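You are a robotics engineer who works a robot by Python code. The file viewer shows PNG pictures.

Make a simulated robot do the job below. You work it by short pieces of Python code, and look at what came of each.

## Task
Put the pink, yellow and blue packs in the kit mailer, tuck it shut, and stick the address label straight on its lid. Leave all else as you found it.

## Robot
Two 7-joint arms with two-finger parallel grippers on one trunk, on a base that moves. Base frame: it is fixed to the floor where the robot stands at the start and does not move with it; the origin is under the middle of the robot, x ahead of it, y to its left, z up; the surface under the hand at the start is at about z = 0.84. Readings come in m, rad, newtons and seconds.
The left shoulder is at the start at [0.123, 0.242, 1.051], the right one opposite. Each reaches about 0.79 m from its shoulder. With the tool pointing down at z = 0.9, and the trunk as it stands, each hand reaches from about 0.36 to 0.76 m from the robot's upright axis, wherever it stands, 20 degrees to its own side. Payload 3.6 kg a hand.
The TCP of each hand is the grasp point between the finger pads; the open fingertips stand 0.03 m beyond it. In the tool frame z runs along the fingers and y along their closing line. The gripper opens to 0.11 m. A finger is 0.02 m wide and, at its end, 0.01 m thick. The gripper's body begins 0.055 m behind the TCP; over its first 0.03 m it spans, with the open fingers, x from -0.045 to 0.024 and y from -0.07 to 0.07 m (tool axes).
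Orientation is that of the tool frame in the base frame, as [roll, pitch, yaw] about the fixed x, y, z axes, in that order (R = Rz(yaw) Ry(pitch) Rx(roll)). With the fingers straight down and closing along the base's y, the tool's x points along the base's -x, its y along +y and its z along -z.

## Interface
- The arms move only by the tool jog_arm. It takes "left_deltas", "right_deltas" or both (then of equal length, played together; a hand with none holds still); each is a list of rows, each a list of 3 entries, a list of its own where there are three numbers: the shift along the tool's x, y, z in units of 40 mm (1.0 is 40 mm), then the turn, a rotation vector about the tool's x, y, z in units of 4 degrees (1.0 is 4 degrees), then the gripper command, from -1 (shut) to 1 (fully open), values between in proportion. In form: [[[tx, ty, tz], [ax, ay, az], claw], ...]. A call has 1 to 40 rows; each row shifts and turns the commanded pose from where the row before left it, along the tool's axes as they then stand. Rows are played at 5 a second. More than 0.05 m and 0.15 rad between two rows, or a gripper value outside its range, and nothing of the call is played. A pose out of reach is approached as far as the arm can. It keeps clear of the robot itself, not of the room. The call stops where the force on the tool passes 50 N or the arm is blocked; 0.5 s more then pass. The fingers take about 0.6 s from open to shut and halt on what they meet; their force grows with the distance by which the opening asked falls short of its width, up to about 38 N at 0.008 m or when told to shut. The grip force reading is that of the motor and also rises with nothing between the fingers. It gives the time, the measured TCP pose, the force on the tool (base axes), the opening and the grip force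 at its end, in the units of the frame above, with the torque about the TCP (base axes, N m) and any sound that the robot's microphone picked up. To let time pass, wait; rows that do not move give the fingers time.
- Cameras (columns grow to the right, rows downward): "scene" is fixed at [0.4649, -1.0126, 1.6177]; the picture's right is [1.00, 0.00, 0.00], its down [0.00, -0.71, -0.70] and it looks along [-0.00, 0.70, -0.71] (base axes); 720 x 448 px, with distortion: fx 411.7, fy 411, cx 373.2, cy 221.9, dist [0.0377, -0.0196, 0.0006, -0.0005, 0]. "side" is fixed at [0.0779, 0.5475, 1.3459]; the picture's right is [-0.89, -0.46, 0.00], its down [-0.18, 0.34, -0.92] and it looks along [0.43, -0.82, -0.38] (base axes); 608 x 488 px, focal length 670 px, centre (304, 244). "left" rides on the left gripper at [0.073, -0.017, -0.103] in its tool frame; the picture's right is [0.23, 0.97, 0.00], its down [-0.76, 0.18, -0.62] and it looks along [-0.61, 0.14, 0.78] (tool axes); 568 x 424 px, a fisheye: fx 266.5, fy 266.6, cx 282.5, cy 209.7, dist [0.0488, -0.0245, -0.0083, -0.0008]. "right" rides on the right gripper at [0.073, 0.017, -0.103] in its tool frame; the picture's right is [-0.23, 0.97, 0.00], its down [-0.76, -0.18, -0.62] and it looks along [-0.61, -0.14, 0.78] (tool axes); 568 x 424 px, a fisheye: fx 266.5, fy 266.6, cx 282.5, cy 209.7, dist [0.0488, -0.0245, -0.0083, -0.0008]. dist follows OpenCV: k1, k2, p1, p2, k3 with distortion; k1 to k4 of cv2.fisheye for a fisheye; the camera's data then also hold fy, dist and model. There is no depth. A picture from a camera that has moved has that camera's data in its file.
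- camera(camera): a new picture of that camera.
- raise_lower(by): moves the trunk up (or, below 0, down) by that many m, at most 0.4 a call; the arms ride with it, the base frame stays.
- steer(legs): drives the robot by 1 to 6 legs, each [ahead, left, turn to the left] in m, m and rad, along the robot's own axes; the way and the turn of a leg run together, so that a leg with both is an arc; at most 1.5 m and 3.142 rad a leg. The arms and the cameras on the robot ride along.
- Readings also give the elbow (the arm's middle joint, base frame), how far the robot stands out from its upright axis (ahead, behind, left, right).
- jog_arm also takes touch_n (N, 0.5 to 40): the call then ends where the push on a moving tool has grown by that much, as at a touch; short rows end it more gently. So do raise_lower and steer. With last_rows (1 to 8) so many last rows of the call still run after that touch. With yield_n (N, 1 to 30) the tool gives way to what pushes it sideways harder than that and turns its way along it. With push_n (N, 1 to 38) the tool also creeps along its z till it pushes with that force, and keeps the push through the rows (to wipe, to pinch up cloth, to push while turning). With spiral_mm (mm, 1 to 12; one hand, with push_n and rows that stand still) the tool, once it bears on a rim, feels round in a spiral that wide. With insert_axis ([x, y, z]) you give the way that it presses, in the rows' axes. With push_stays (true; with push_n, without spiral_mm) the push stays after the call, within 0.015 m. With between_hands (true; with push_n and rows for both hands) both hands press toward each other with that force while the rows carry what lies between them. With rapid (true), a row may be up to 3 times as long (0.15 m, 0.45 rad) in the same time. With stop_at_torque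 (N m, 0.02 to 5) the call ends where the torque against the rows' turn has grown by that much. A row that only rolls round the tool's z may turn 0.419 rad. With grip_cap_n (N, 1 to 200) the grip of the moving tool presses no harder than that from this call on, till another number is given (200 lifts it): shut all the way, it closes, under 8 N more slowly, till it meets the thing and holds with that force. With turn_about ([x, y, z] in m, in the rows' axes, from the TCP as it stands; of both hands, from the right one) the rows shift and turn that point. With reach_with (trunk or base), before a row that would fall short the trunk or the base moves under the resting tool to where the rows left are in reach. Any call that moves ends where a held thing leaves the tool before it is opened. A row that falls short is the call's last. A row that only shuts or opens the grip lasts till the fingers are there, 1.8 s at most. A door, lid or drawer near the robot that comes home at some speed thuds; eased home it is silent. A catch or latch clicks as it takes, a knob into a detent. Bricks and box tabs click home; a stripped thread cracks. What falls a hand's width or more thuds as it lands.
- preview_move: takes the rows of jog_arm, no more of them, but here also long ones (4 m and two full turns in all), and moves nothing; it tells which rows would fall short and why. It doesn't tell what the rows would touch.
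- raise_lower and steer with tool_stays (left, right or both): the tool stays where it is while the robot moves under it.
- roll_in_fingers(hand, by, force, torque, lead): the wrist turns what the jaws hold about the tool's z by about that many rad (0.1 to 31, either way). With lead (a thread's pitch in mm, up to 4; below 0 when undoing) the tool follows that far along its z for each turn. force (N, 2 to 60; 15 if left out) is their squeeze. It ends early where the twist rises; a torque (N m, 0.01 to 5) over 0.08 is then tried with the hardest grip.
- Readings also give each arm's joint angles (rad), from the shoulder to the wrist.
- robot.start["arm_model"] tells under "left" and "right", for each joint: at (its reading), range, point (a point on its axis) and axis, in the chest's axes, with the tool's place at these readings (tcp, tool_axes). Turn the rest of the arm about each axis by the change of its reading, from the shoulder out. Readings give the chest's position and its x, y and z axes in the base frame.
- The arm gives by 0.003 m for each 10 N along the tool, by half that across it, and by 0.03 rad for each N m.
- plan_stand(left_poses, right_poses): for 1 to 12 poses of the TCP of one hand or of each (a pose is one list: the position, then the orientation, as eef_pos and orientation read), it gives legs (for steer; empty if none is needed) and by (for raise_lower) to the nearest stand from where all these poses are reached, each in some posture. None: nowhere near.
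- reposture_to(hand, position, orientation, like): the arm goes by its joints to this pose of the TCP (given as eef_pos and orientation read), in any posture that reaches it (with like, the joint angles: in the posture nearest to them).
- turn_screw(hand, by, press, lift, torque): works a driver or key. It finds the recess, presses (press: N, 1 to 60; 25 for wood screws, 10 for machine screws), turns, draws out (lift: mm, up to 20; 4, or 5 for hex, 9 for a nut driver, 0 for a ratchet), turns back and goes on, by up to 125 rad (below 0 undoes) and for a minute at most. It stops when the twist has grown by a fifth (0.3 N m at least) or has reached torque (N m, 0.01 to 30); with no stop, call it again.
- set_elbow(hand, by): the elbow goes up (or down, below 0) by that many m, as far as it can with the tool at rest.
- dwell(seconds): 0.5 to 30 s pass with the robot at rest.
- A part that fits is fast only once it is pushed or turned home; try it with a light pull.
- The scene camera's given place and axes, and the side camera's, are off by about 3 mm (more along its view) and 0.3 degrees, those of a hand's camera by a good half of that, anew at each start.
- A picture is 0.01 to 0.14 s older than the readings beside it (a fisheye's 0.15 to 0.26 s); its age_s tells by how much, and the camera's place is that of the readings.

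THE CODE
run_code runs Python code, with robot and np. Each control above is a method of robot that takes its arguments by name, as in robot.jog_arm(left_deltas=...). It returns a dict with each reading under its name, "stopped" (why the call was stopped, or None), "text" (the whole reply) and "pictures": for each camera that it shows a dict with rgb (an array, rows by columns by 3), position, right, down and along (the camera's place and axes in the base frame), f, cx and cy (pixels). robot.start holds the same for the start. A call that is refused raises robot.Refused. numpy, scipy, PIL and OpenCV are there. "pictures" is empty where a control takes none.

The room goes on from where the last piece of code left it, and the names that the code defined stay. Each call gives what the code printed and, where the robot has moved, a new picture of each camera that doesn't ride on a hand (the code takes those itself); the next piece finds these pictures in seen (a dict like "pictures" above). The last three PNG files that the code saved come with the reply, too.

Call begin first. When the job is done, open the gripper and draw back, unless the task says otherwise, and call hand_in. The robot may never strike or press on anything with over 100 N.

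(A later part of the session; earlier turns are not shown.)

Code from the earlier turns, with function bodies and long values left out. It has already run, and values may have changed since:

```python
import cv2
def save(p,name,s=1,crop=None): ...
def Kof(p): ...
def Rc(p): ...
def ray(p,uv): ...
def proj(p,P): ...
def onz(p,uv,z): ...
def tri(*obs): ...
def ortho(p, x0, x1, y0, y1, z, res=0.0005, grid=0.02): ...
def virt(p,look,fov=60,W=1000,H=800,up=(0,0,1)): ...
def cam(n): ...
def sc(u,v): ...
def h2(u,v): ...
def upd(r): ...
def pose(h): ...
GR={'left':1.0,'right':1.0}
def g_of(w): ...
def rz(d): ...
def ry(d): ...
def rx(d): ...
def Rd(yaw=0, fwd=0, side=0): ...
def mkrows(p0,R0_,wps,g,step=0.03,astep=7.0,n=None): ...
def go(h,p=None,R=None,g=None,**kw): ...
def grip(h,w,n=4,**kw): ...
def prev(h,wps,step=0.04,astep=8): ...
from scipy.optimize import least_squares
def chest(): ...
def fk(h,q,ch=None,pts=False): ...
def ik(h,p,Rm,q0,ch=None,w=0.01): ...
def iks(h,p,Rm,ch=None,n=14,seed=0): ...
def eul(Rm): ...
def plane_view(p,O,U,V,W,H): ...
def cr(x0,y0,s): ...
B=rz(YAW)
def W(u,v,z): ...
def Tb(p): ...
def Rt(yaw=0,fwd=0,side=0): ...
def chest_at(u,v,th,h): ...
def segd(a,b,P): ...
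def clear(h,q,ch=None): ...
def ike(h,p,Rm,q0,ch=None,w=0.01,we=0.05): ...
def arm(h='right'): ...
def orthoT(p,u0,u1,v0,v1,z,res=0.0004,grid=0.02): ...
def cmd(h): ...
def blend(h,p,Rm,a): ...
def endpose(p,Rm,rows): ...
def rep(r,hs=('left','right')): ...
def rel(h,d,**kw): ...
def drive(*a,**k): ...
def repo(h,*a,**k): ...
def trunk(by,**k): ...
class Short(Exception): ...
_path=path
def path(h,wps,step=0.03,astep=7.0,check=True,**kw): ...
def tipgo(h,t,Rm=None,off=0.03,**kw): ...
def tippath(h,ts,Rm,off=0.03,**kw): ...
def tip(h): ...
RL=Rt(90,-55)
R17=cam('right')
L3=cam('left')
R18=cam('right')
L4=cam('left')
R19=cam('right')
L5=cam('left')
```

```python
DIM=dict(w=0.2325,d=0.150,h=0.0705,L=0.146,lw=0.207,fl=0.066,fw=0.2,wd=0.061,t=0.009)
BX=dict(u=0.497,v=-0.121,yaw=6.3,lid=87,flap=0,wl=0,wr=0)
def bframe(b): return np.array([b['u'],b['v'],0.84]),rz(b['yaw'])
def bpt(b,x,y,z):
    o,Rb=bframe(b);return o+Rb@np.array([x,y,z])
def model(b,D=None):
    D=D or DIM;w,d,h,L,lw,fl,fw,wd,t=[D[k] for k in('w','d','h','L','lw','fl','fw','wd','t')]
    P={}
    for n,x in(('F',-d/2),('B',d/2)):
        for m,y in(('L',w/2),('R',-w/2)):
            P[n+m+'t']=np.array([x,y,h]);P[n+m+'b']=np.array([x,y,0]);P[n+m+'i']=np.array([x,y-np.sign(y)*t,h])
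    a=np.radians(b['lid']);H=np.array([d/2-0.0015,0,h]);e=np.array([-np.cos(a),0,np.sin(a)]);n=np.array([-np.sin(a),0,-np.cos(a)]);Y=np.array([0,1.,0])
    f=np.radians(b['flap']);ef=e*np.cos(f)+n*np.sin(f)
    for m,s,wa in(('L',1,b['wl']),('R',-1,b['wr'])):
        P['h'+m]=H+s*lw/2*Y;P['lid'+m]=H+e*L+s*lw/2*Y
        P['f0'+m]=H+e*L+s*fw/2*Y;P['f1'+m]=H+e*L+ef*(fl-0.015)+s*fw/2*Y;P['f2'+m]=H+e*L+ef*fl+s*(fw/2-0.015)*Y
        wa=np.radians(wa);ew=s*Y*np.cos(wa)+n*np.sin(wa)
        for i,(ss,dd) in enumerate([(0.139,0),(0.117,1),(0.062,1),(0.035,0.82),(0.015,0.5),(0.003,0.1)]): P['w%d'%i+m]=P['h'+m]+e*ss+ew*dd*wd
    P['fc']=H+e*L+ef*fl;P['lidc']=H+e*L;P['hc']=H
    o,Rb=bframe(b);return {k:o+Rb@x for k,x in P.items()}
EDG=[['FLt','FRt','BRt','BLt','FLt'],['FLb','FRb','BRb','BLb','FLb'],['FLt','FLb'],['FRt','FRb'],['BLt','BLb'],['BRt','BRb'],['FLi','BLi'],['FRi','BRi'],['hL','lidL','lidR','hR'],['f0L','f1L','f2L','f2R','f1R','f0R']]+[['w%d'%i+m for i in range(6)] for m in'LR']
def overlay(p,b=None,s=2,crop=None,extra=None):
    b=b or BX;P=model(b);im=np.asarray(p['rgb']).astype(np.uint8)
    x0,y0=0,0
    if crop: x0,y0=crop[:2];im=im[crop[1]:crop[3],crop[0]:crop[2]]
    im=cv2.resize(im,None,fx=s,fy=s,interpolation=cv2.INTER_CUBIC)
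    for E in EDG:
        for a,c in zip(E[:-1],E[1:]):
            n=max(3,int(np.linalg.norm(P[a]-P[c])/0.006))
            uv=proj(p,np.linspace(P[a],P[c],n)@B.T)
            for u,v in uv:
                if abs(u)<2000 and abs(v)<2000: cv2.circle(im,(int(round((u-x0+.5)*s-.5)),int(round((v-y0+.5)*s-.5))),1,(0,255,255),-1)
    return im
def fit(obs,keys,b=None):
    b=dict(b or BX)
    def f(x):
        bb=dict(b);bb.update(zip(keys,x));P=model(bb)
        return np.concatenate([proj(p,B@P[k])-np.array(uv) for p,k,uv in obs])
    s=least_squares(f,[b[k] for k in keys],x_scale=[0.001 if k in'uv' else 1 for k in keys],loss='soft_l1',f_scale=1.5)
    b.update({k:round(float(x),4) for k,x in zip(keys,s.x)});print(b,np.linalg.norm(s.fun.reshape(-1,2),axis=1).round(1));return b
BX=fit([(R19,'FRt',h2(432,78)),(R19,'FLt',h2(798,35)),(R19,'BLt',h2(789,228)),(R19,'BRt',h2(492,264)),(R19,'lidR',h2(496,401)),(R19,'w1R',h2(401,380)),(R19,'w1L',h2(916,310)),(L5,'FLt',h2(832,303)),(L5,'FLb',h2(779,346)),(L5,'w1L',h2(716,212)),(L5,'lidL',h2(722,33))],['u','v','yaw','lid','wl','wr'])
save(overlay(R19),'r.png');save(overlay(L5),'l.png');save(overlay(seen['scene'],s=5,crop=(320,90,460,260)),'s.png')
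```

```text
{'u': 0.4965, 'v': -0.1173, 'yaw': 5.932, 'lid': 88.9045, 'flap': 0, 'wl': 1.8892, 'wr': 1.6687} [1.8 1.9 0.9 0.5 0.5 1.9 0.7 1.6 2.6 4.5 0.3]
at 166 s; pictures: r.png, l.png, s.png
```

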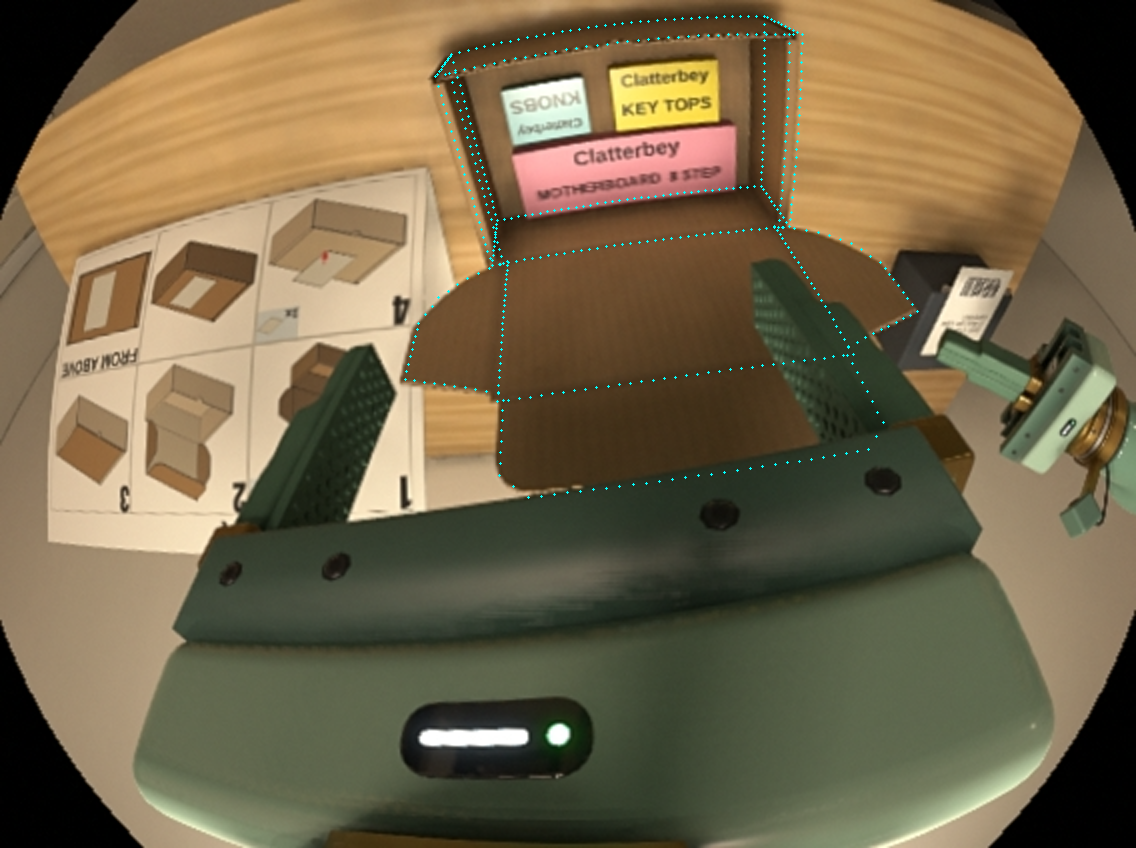

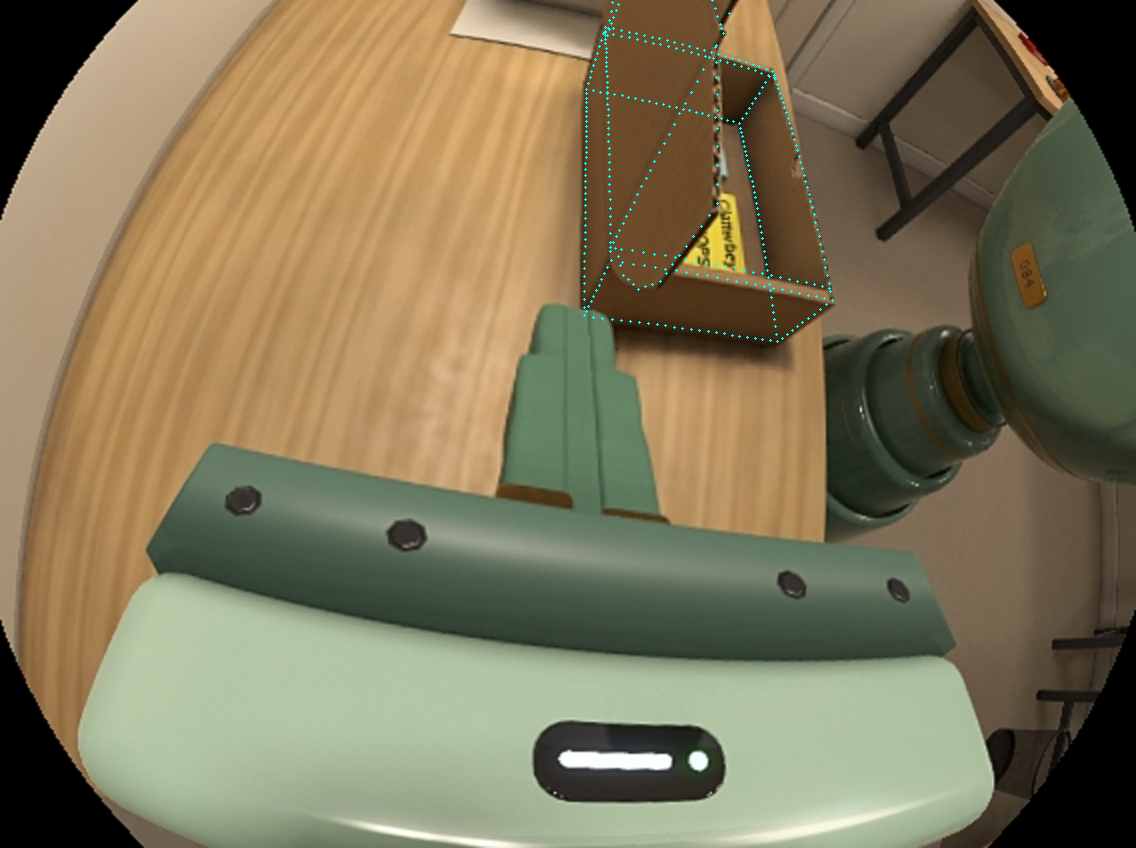

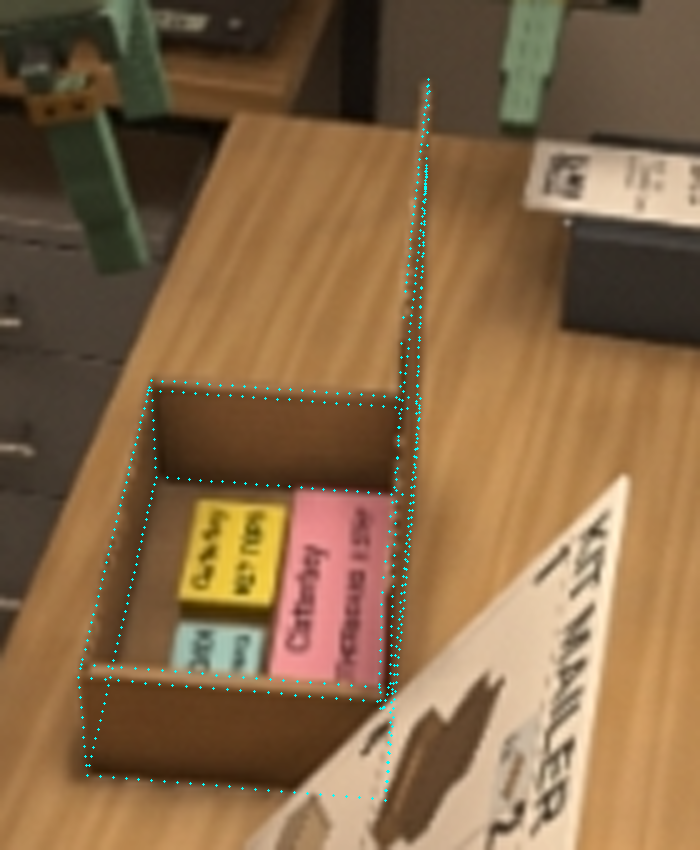

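```python
P=model(BX);print(P['lidc'],P['fc'])
c=P['lidc']+rz(BX['yaw'])@np.array([0,-0.01,0])
r=path('right',[(W(0.5,-0.14,1.19),Rt(50,5)),(W(c[0],c[1],1.18),Rt(90+BX['yaw']),g_of(0.05))]);arm()
r=go('right',W(c[0],c[1],1.12),step=0.015);arm()
R20=cam('right');save(overlay(R20),'r.png');save(overlay(cam('scene'),s=5,crop=(320,60,460,260)),'s.png')
```

```text
[ 0.5668 -0.11    1.0565] [ 0.5656 -0.1101  1.1225]
right T [ 0.5677 -0.119   1.1815] z [-0.001 -0.    -1.   ] y [-0.995 -0.103  0.001] F [ 0.4 -0.2  0.4] Tq [ 0.05 -0.05  0.  ] w 0.069 gf 0.0
q [1.843, 0.11, -1.281, 1.162, 2.55, -2.464, 0.36] elbow [ 0.4135 -0.3443  1.2738] clear 0.223 tcp [ 0.5677 -0.119   1.1815]
right T [ 0.5687 -0.1186  1.1197] z [ 0.005  0.    -1.   ] y [-0.995 -0.105 -0.005] F [ 0.1 -0.3 -0.1] Tq [ 0.   -0.05  0.02] w 0.05 gf 0.1
q [1.676, 0.14, -1.258, 1.26, 2.346, -2.367, 0.311] elbow [ 0.4171 -0.3547  1.2318] clear 0.175 tcp [ 0.5687 -0.1186  1.1197]
at 171 s; pictures: scene, side, r.png, s.png
```

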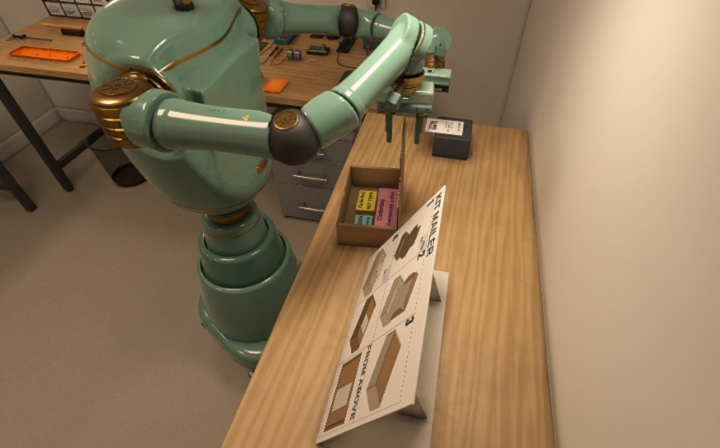

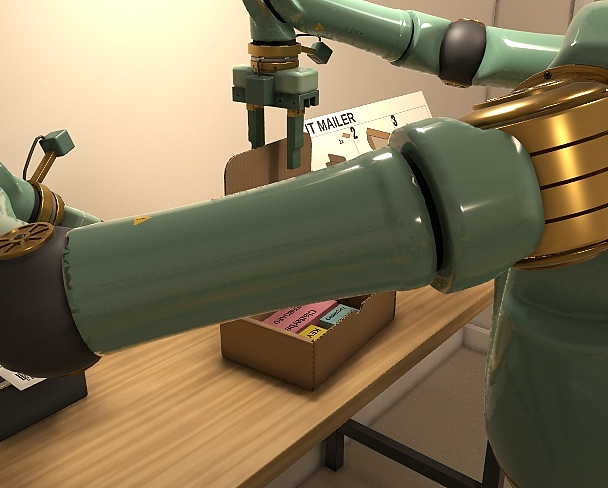

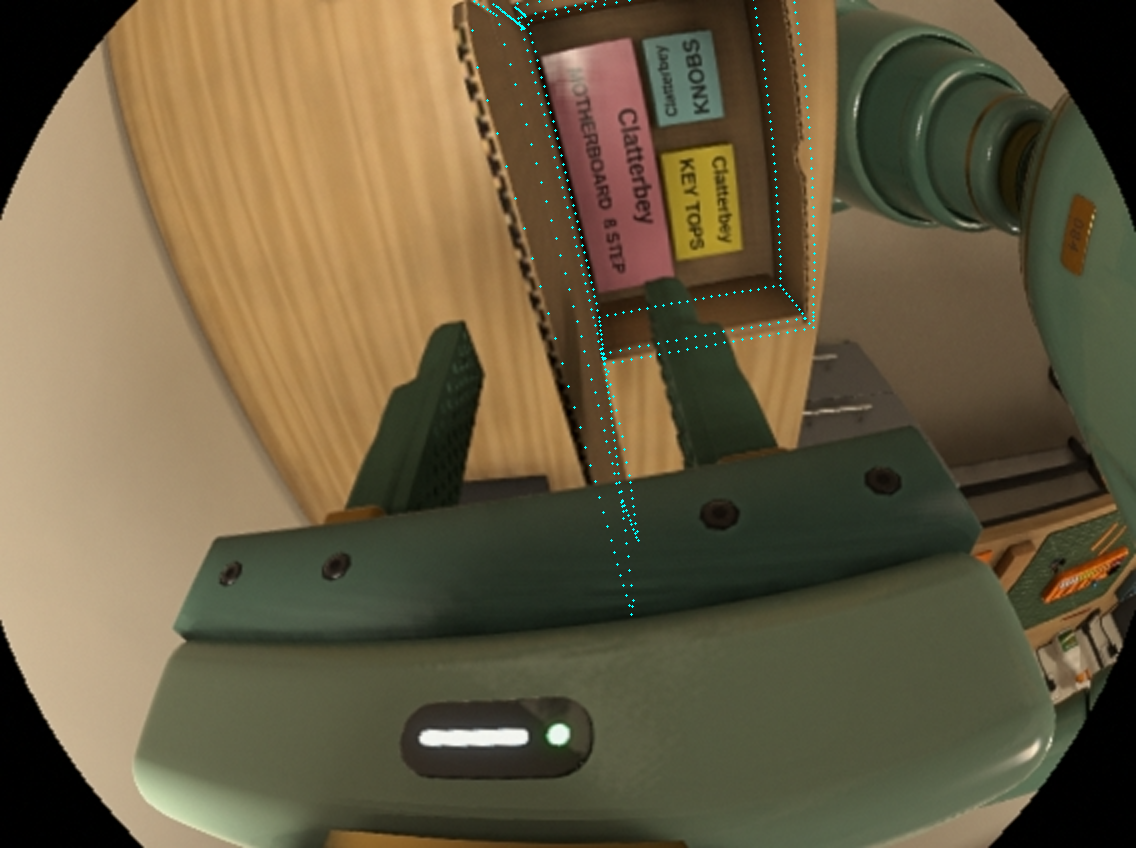

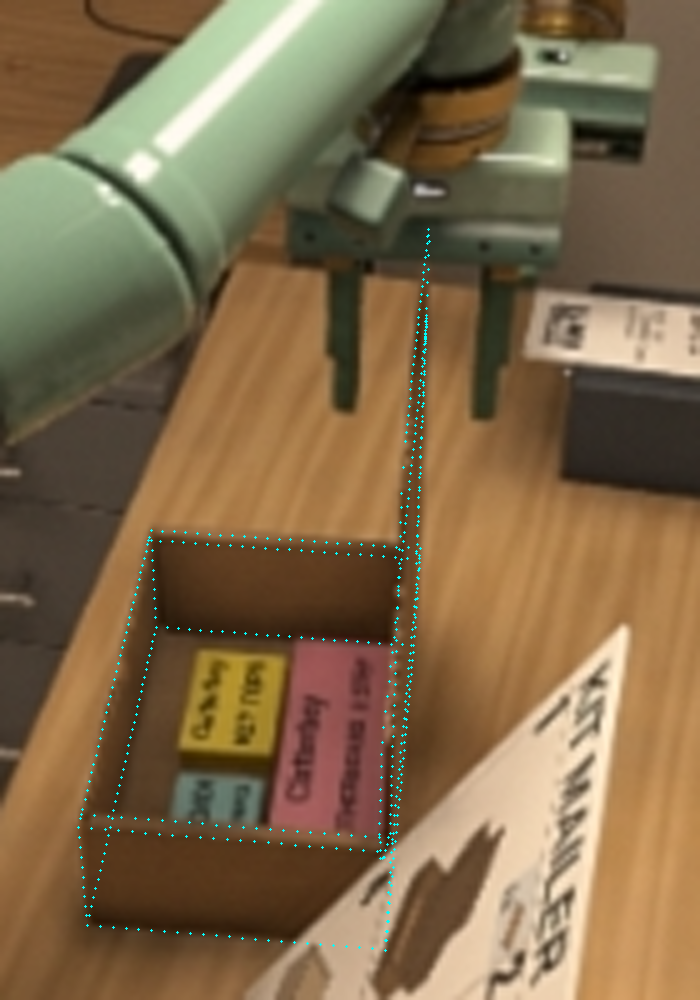

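```python
r=go('right',W(c[0]+0.001,c[1],1.077),step=0.008,touch_n=4)
r=grip('right',0.012,n=3)
r=grip('right',0.0005,n=5,grip_cap_n=15)
save(cam('right'),'r.png',1.5)
```

```text
right T [ 0.5685 -0.121   1.0764] z [ 0.005  0.    -1.   ] y [-0.995 -0.105 -0.005] F [-0.   0.2  0.1] Tq [ 0.04 -0.02 -0.01] w 0.05 gf 0.1
right T [ 0.5678 -0.1204  1.0764] z [ 0.001 -0.002 -1.   ] y [-0.995 -0.105 -0.001] F [-0.3  0.3 -0.4] Tq [ 0.01 -0.01  0.01] w 0.013 gf 0.1
  | left_mean force: [-0.12, 0.1, 0.05]
  | right_mean force: [-0.02, 0.2, 0.04]
right T [ 0.5677 -0.1206  1.0769] z [ 0.009 -0.    -1.   ] y [-0.995 -0.104 -0.009] F [-0.1 -0.7  1. ] Tq [-0.03 -0.06 -0.02] w 0.0028 gf 16.7
  | left_mean force: [0.06, 0.3, -0.05]
  | right_mean force: [0.26, -0.1, 0.56]
at 178 s; pictures: scene, side, r.png
```

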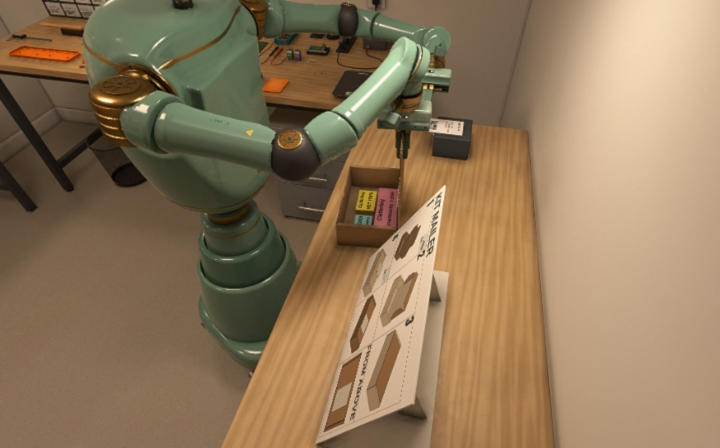

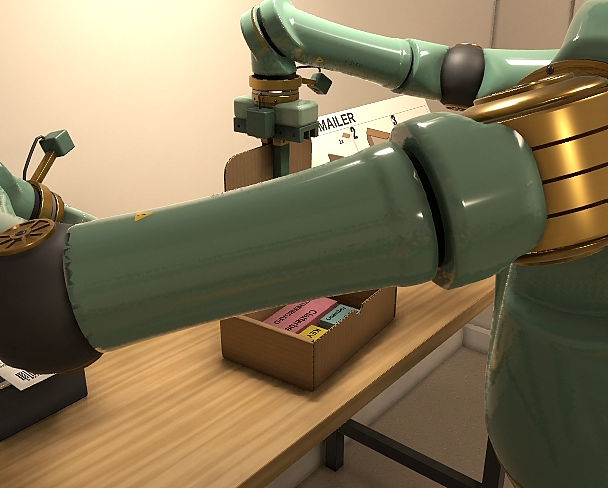

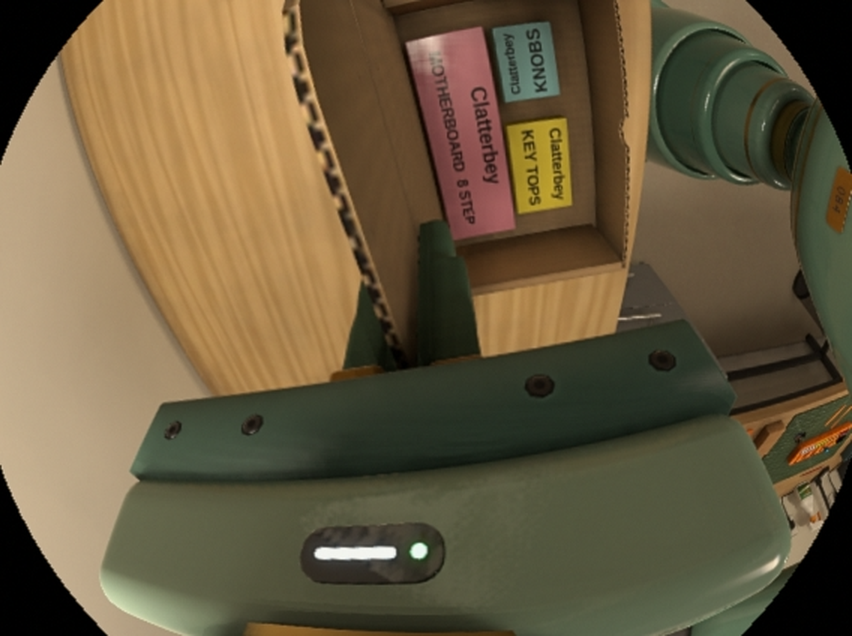

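```python
r=tippath('left',[(0.615,0.16,1.04)],RL)
r=go('right',W(0.578,-0.07,1.077),Rt(90),step=0.005,astep=1,hold=2)
R21=cam('right');L6=cam('left')
BX.update(u=0.5055,v=-0.06,yaw=0,lid=89.5)
save(overlay(R21),'r.png');save(overlay(L6),'l.png');save(overlay(cam('scene'),s=5,crop=(320,60,460,260)),'s.png')
```

```text
left T [0.6139 0.1831 1.0579] z [-0.002 -0.819 -0.574] y [-1.     0.003 -0.   ] F [ 0.6  0.4 -0.1] Tq [ 0.   -0.02 -0.01] w 0.0 gf 29.3
right T [ 0.5795 -0.0692  1.0783] z [ 0.002 -0.003 -1.   ] y [-1.     0.001 -0.002] F [-0.1 -1.1 -0.9] Tq [ 0.03 -0.03  0.02] w 0.0028 gf 16.0
  | left_mean force: [-0.08, 0.01, 0.21]
  | right_mean force: [-0.29, 0.02, 0.03]
at 181 s; pictures: scene, side, r.png, l.png, s.png
```

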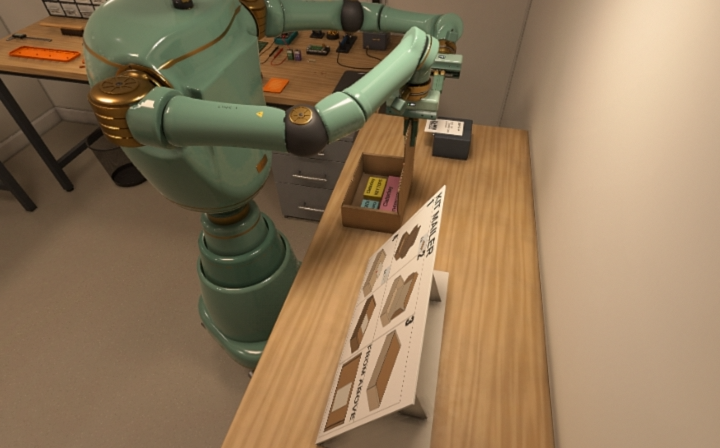

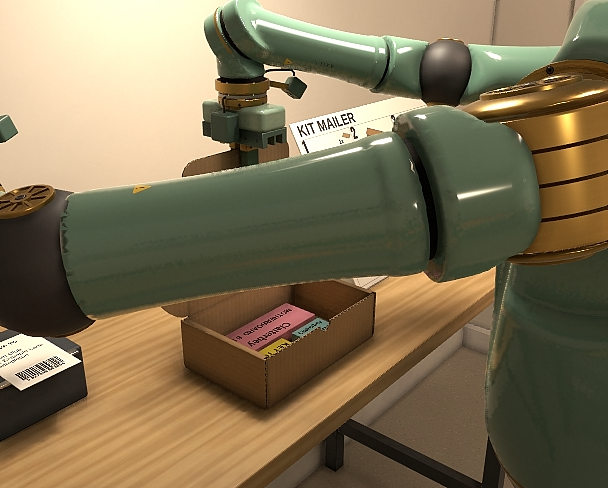

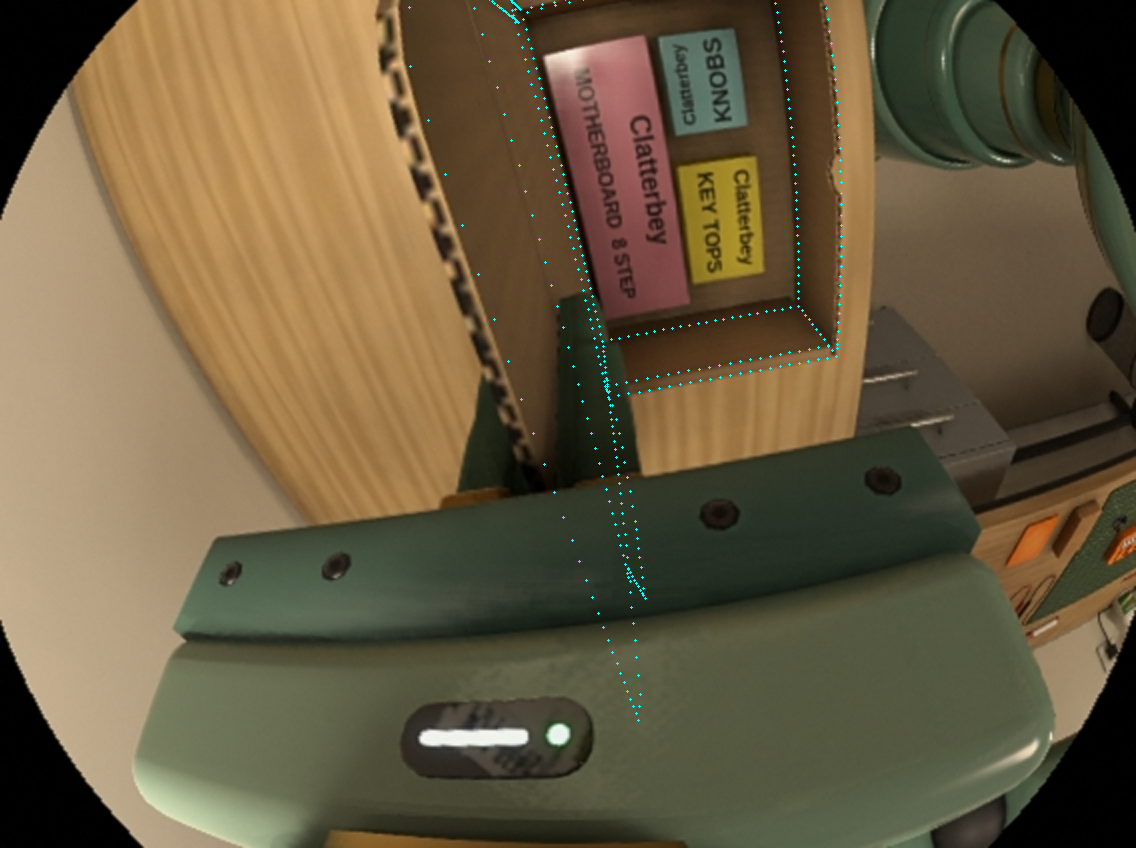

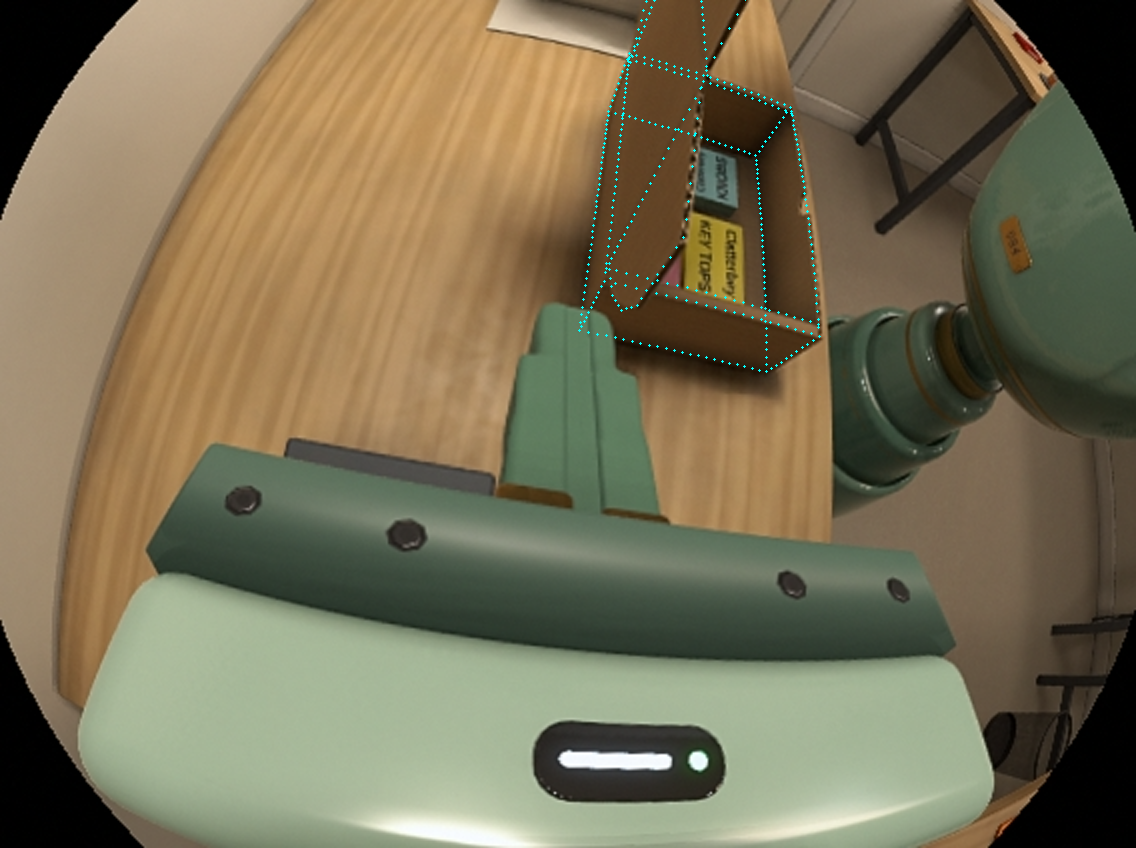

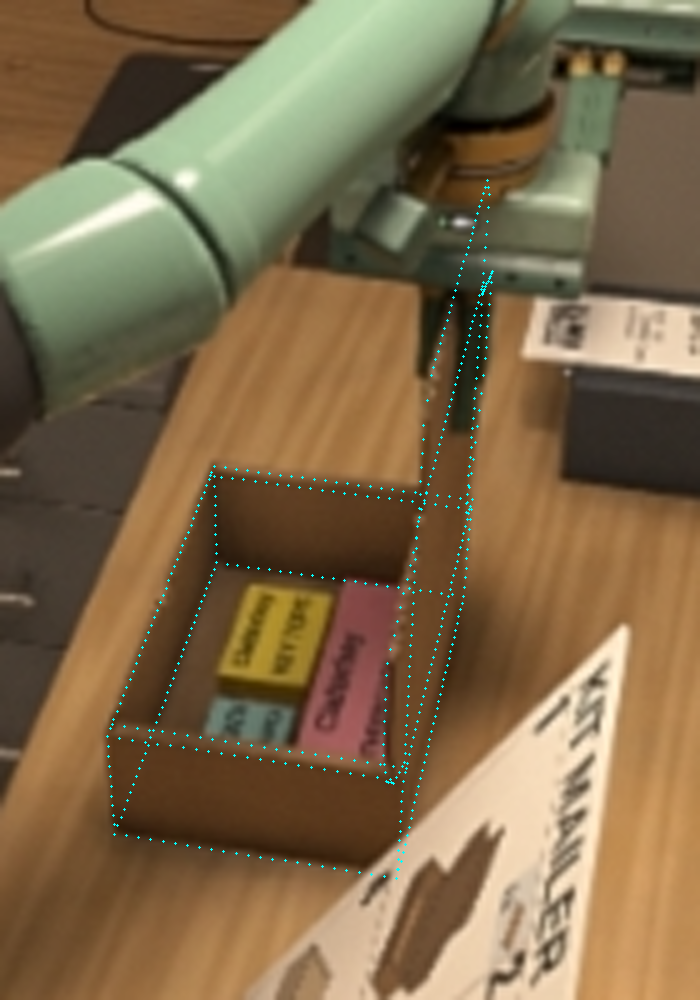

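```python
r=tippath('left',[(0.606,0.11,1.0),(0.604,0.092,0.995)],RL,step=0.015)
r=tippath('left',[(0.588,0.092,0.995),(0.567,0.088,0.995),(0.55,0.073,0.995)],RL,step=0.005,hold=3,touch_n=8)
La=cam('left')
r=tippath('left',[(0.54,0.052,0.995)],RL,step=0.005,hold=3,touch_n=8)
Lb=cam('left');rep(r)
save(overlay(La,dict(BX,wl=60)),'la.png');save(overlay(Lb,dict(BX,wl=90)),'lb.png')
```

```text
left T [0.6056 0.1176 1.0123] z [-0.    -0.817 -0.576] y [-1.     0.001 -0.001] F [-0.3 -0.2  0.1] Tq [-0.02  0.04 -0.02] w 0.0 gf 29.1
left T [0.5515 0.0974 1.0115] z [ 0.002 -0.819 -0.574] y [-1.    -0.001 -0.002] F [2.2 2.1 1.4] Tq [ 0.   -0.02  0.04] w 0.0 gf 29.3
  | left_mean force: [1.91, 2.12, 1.24]
  | right_mean force: [-1.79, -2.58, -0.06]
left T [0.5401 0.077  1.0109] z [ 0.001 -0.819 -0.574] y [-1.     0.001 -0.003] F [1.4 2.2 0.8] Tq [ 0.01 -0.01  0.03] w 0.0 gf 29.6
  | left_mean force: [1.69, 2.18, 0.18]
  | right_mean force: [-2.01, -2.2, -0.64]
left T [0.5401 0.077  1.0109] z [ 0.001 -0.819 -0.574] y [-1.     0.001 -0.003] F [1.4 2.2 0.8] Tq [ 0.01 -0.01  0.03] w 0.0 gf 29.6
right T [ 0.5777 -0.07    1.0777] z [-0.001 -0.005 -1.   ] y [-1.    -0.011  0.001] F [-1.5 -1.  -0.3] Tq [-0.12  0.1   0.3 ] w 0.0029 gf 16.4
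  | left_mean force: [1.69, 2.18, 0.18]
  | right_mean force: [-2.01, -2.2, -0.64]
at 188 s; pictures: scene, side, la.png, lb.png
```

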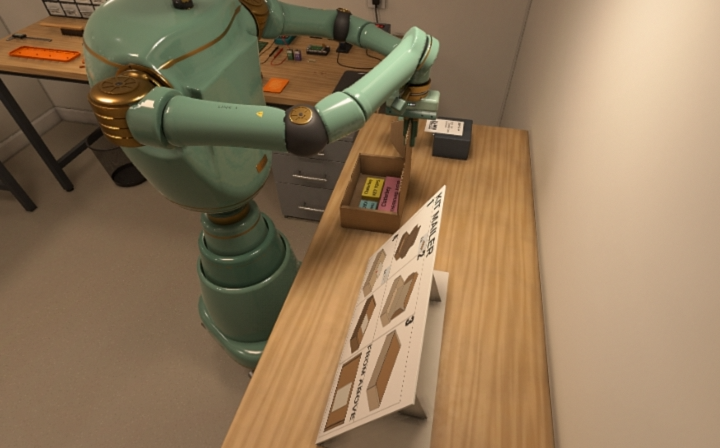

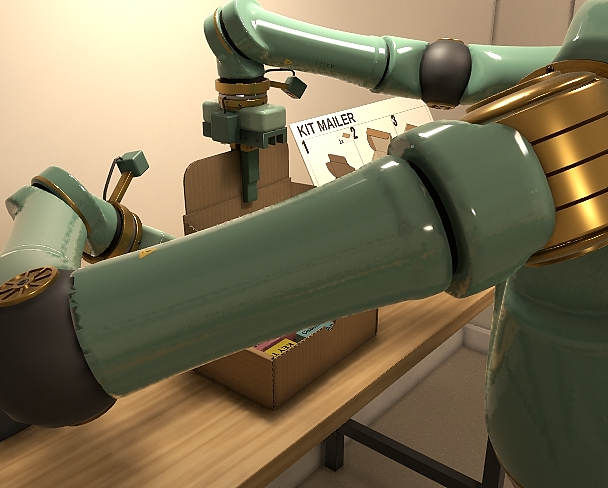

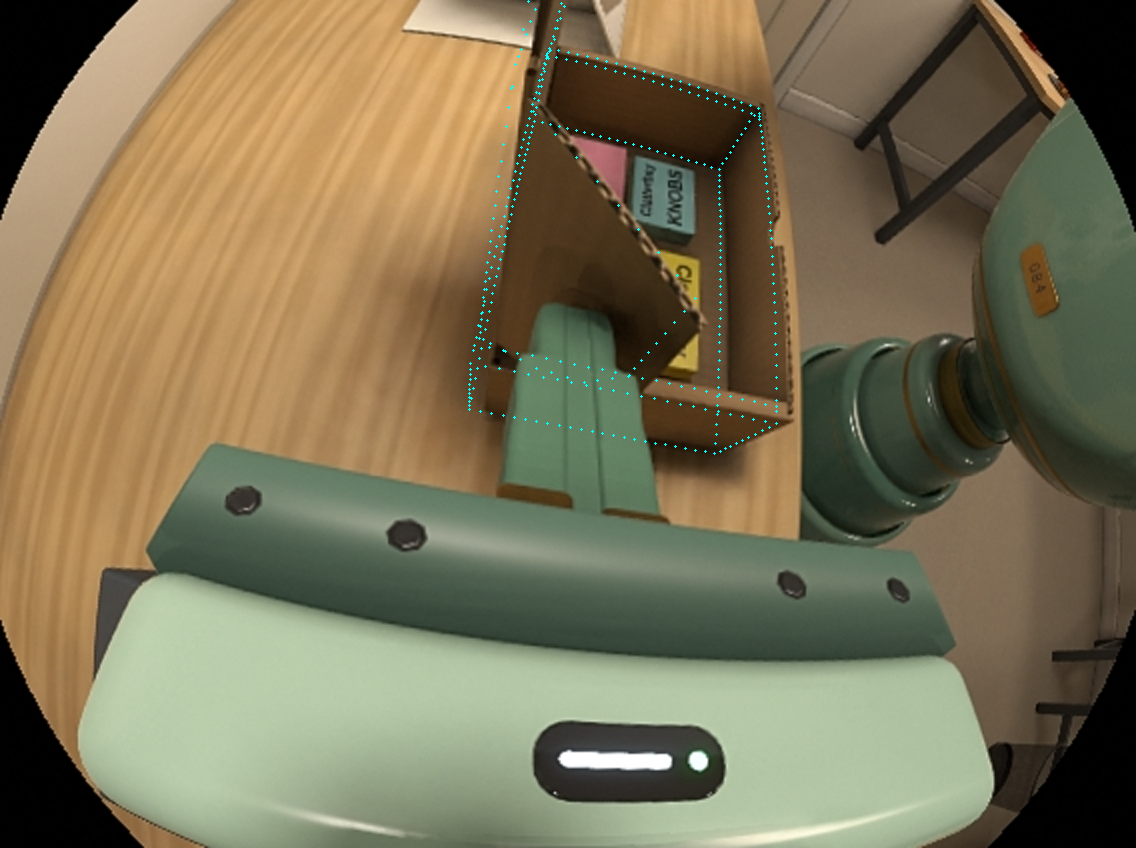

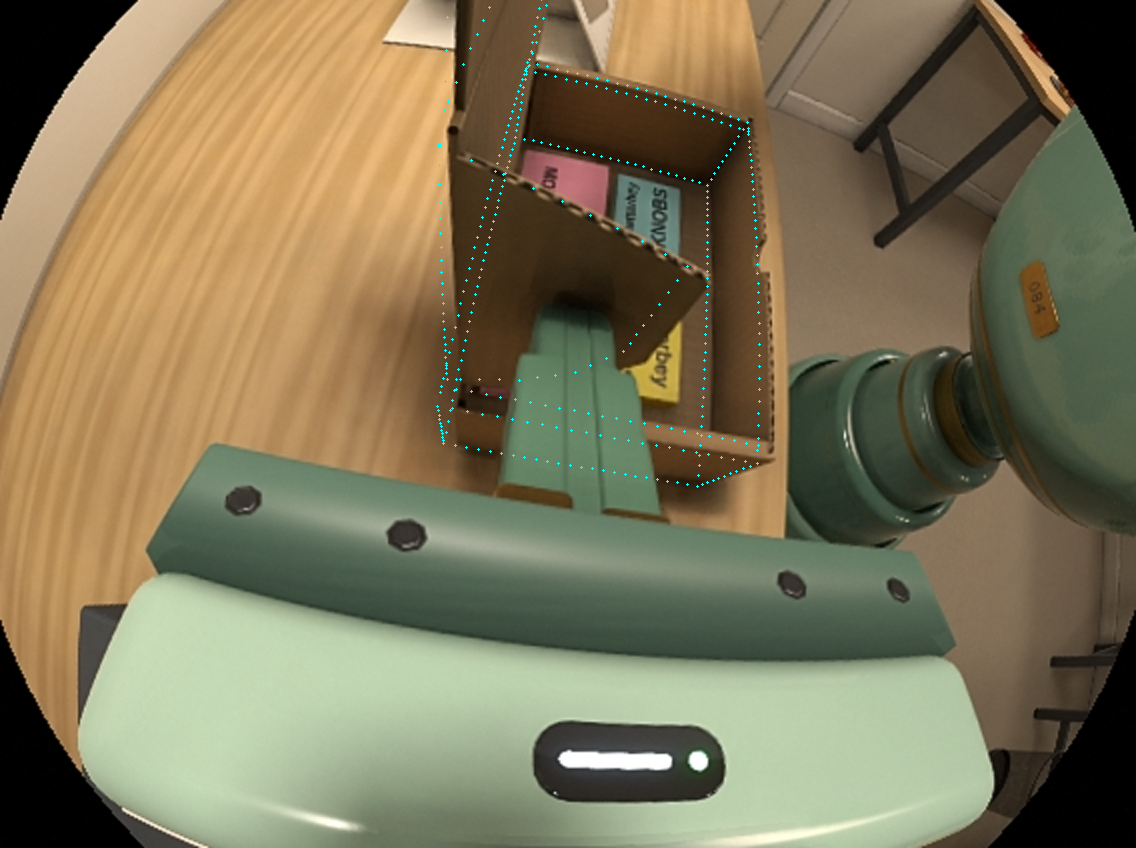

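```python
r=tippath('left',[(0.537,0.029,0.995)],RL,step=0.005,hold=3,touch_n=8)
La=cam('left')
r=tippath('left',[(0.535,0.075,0.995),(0.535,0.10,1.0)],RL,step=0.01,hold=3)
Lb=cam('left')
save(overlay(La,dict(BX,wl=120)),'la.png');save(overlay(Lb,dict(BX,wl=90)),'lb.png')
```

```text
left T [0.5375 0.0546 1.0122] z [ 0.004 -0.818 -0.575] y [-1.    -0.002 -0.004] F [1.1 3.6 0.1] Tq [ 0.03 -0.01  0.03] w 0.0 gf 29.5
  | left_mean force: [1.54, 3.61, 0.14]
  | right_mean force: [-2.07, -3.88, -0.11]
left T [0.5343 0.1243 1.0162] z [ 0.004 -0.819 -0.574] y [-1.    -0.002 -0.004] F [-0.3  1.3  0.5] Tq [0.01 0.02 0.02] w 0.0 gf 29.0
  | left_mean force: [0.04, 0.5, 0.14]
  | right_mean force: [0.31, -0.17, -0.26]
at 192 s; pictures: scene, side, la.png, lb.png
```

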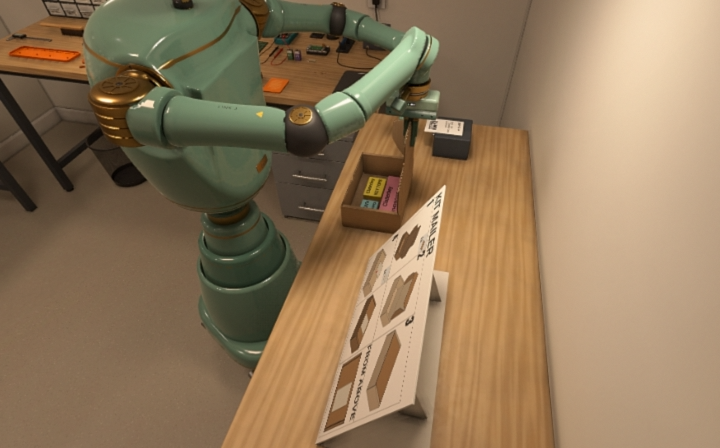

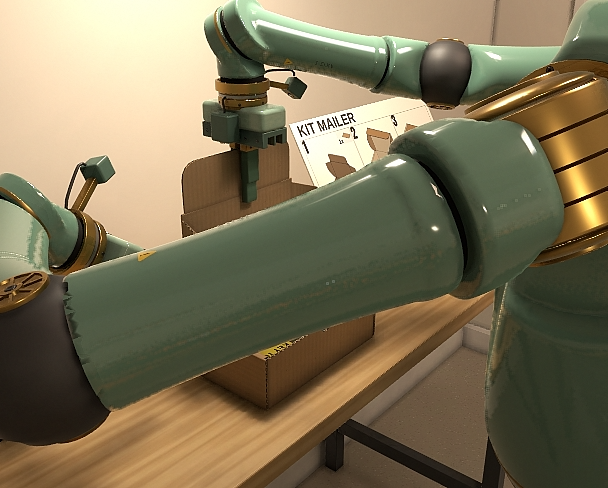

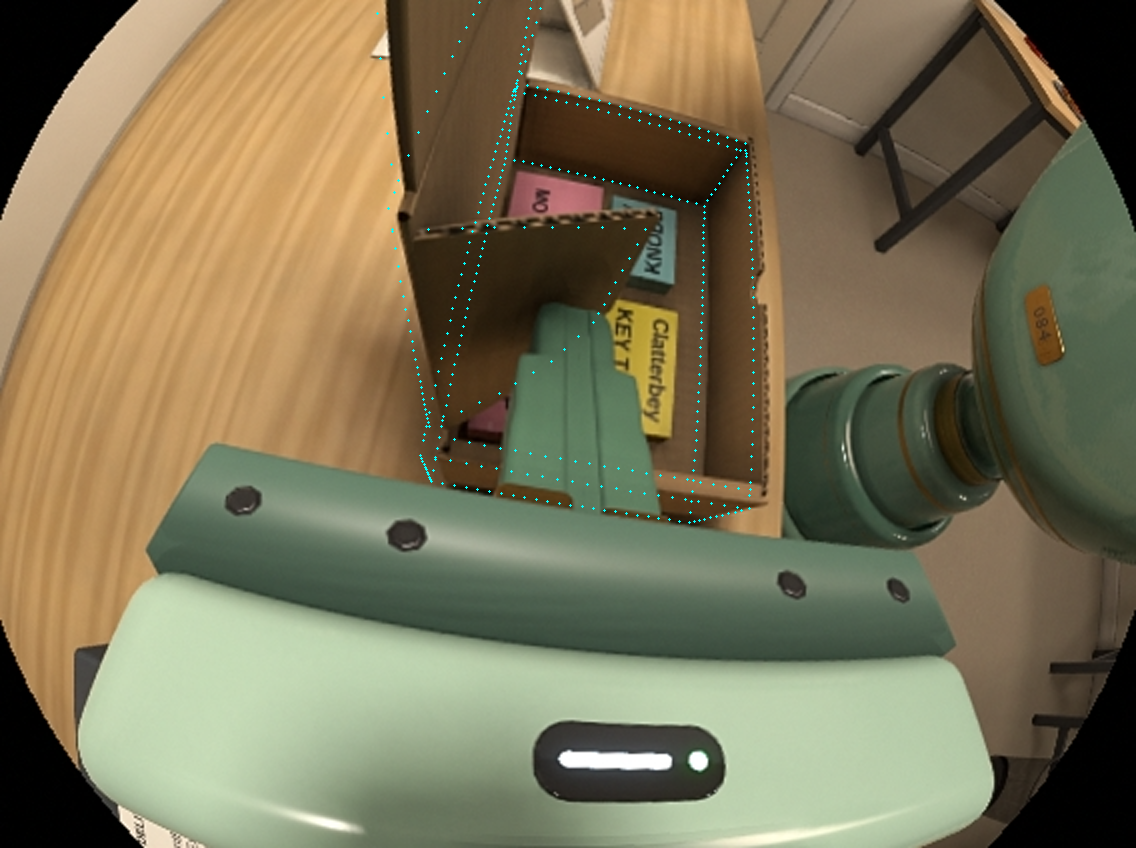

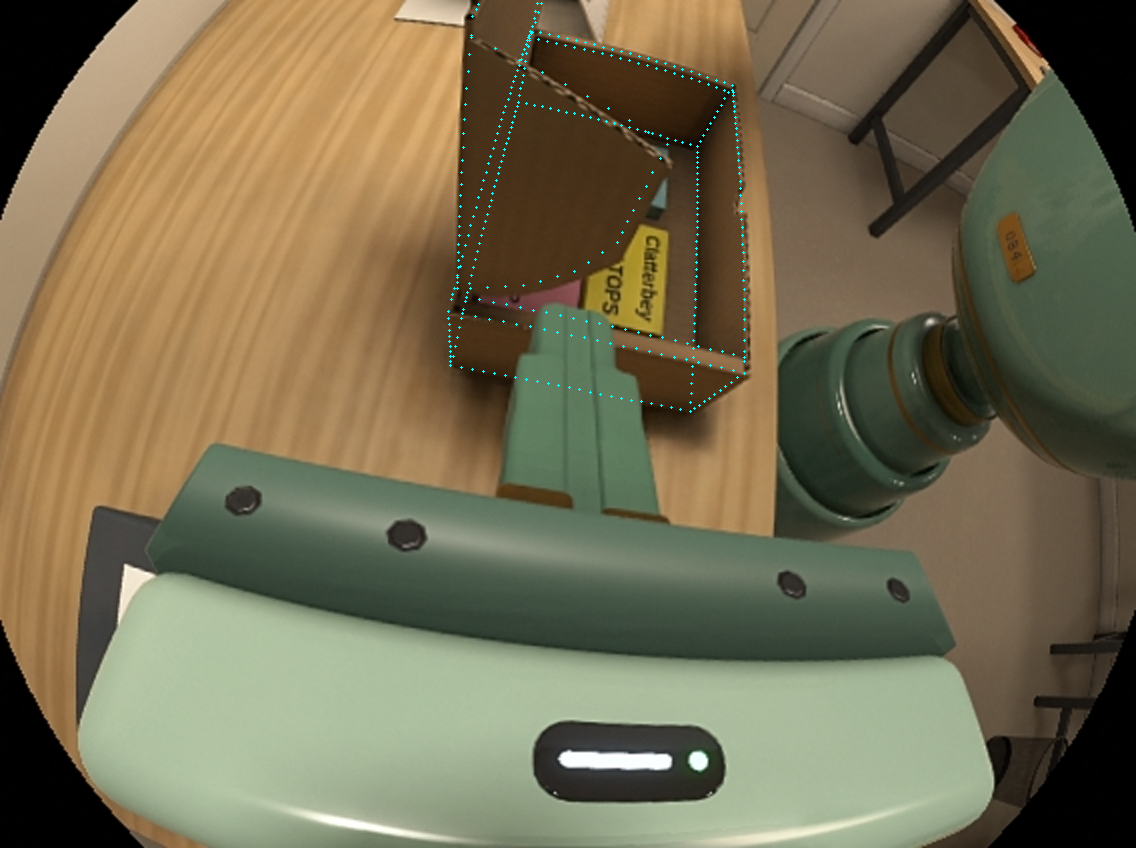

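```python
r=tippath('left',[(0.537,0.05,0.995)],RL,step=0.012)
r=tippath('left',[(0.537,0.03,0.995),(0.541,0.020,0.995)],RL,step=0.004,hold=5,touch_n=10)
La=cam('left')
r=tippath('left',[(0.537,0.03,0.995),(0.535,0.075,0.995),(0.535,0.10,1.0)],RL,step=0.01,hold=3)
Lb=cam('left')
save(overlay(La,dict(BX,wl=134)),'la.png');save(overlay(Lb,dict(BX,wl=100)),'lb.png')
```

```text
left T [0.537  0.0754 1.0139] z [-0.004 -0.819 -0.573] y [-1.     0.001  0.006] F [-0.2  0.4  0. ] Tq [-0.01  0.05 -0.01] w 0.0 gf 28.9
left T [0.5404 0.0468 1.0126] z [-0.003 -0.818 -0.575] y [-1.    -0.001  0.007] F [ 0.3  4.  -0.5] Tq [0.03 0.03 0.04] w 0.0 gf 29.7
  | left_mean force: [0.58, 3.9, -0.09]
  | right_mean force: [-1.09, -3.78, -0.03]
left T [0.5354 0.1235 1.0175] z [-0.001 -0.823 -0.569] y [-1.     0.002 -0.001] F [-0.3 -0.4 -0.7] Tq [0.01 0.   0.01] w 0.0 gf 29.8
  | left_mean force: [-0.14, -0.09, -0.15]
  | right_mean force: [0.29, 0.07, 0.12]
at 199 s; pictures: scene, side, la.png, lb.png
```

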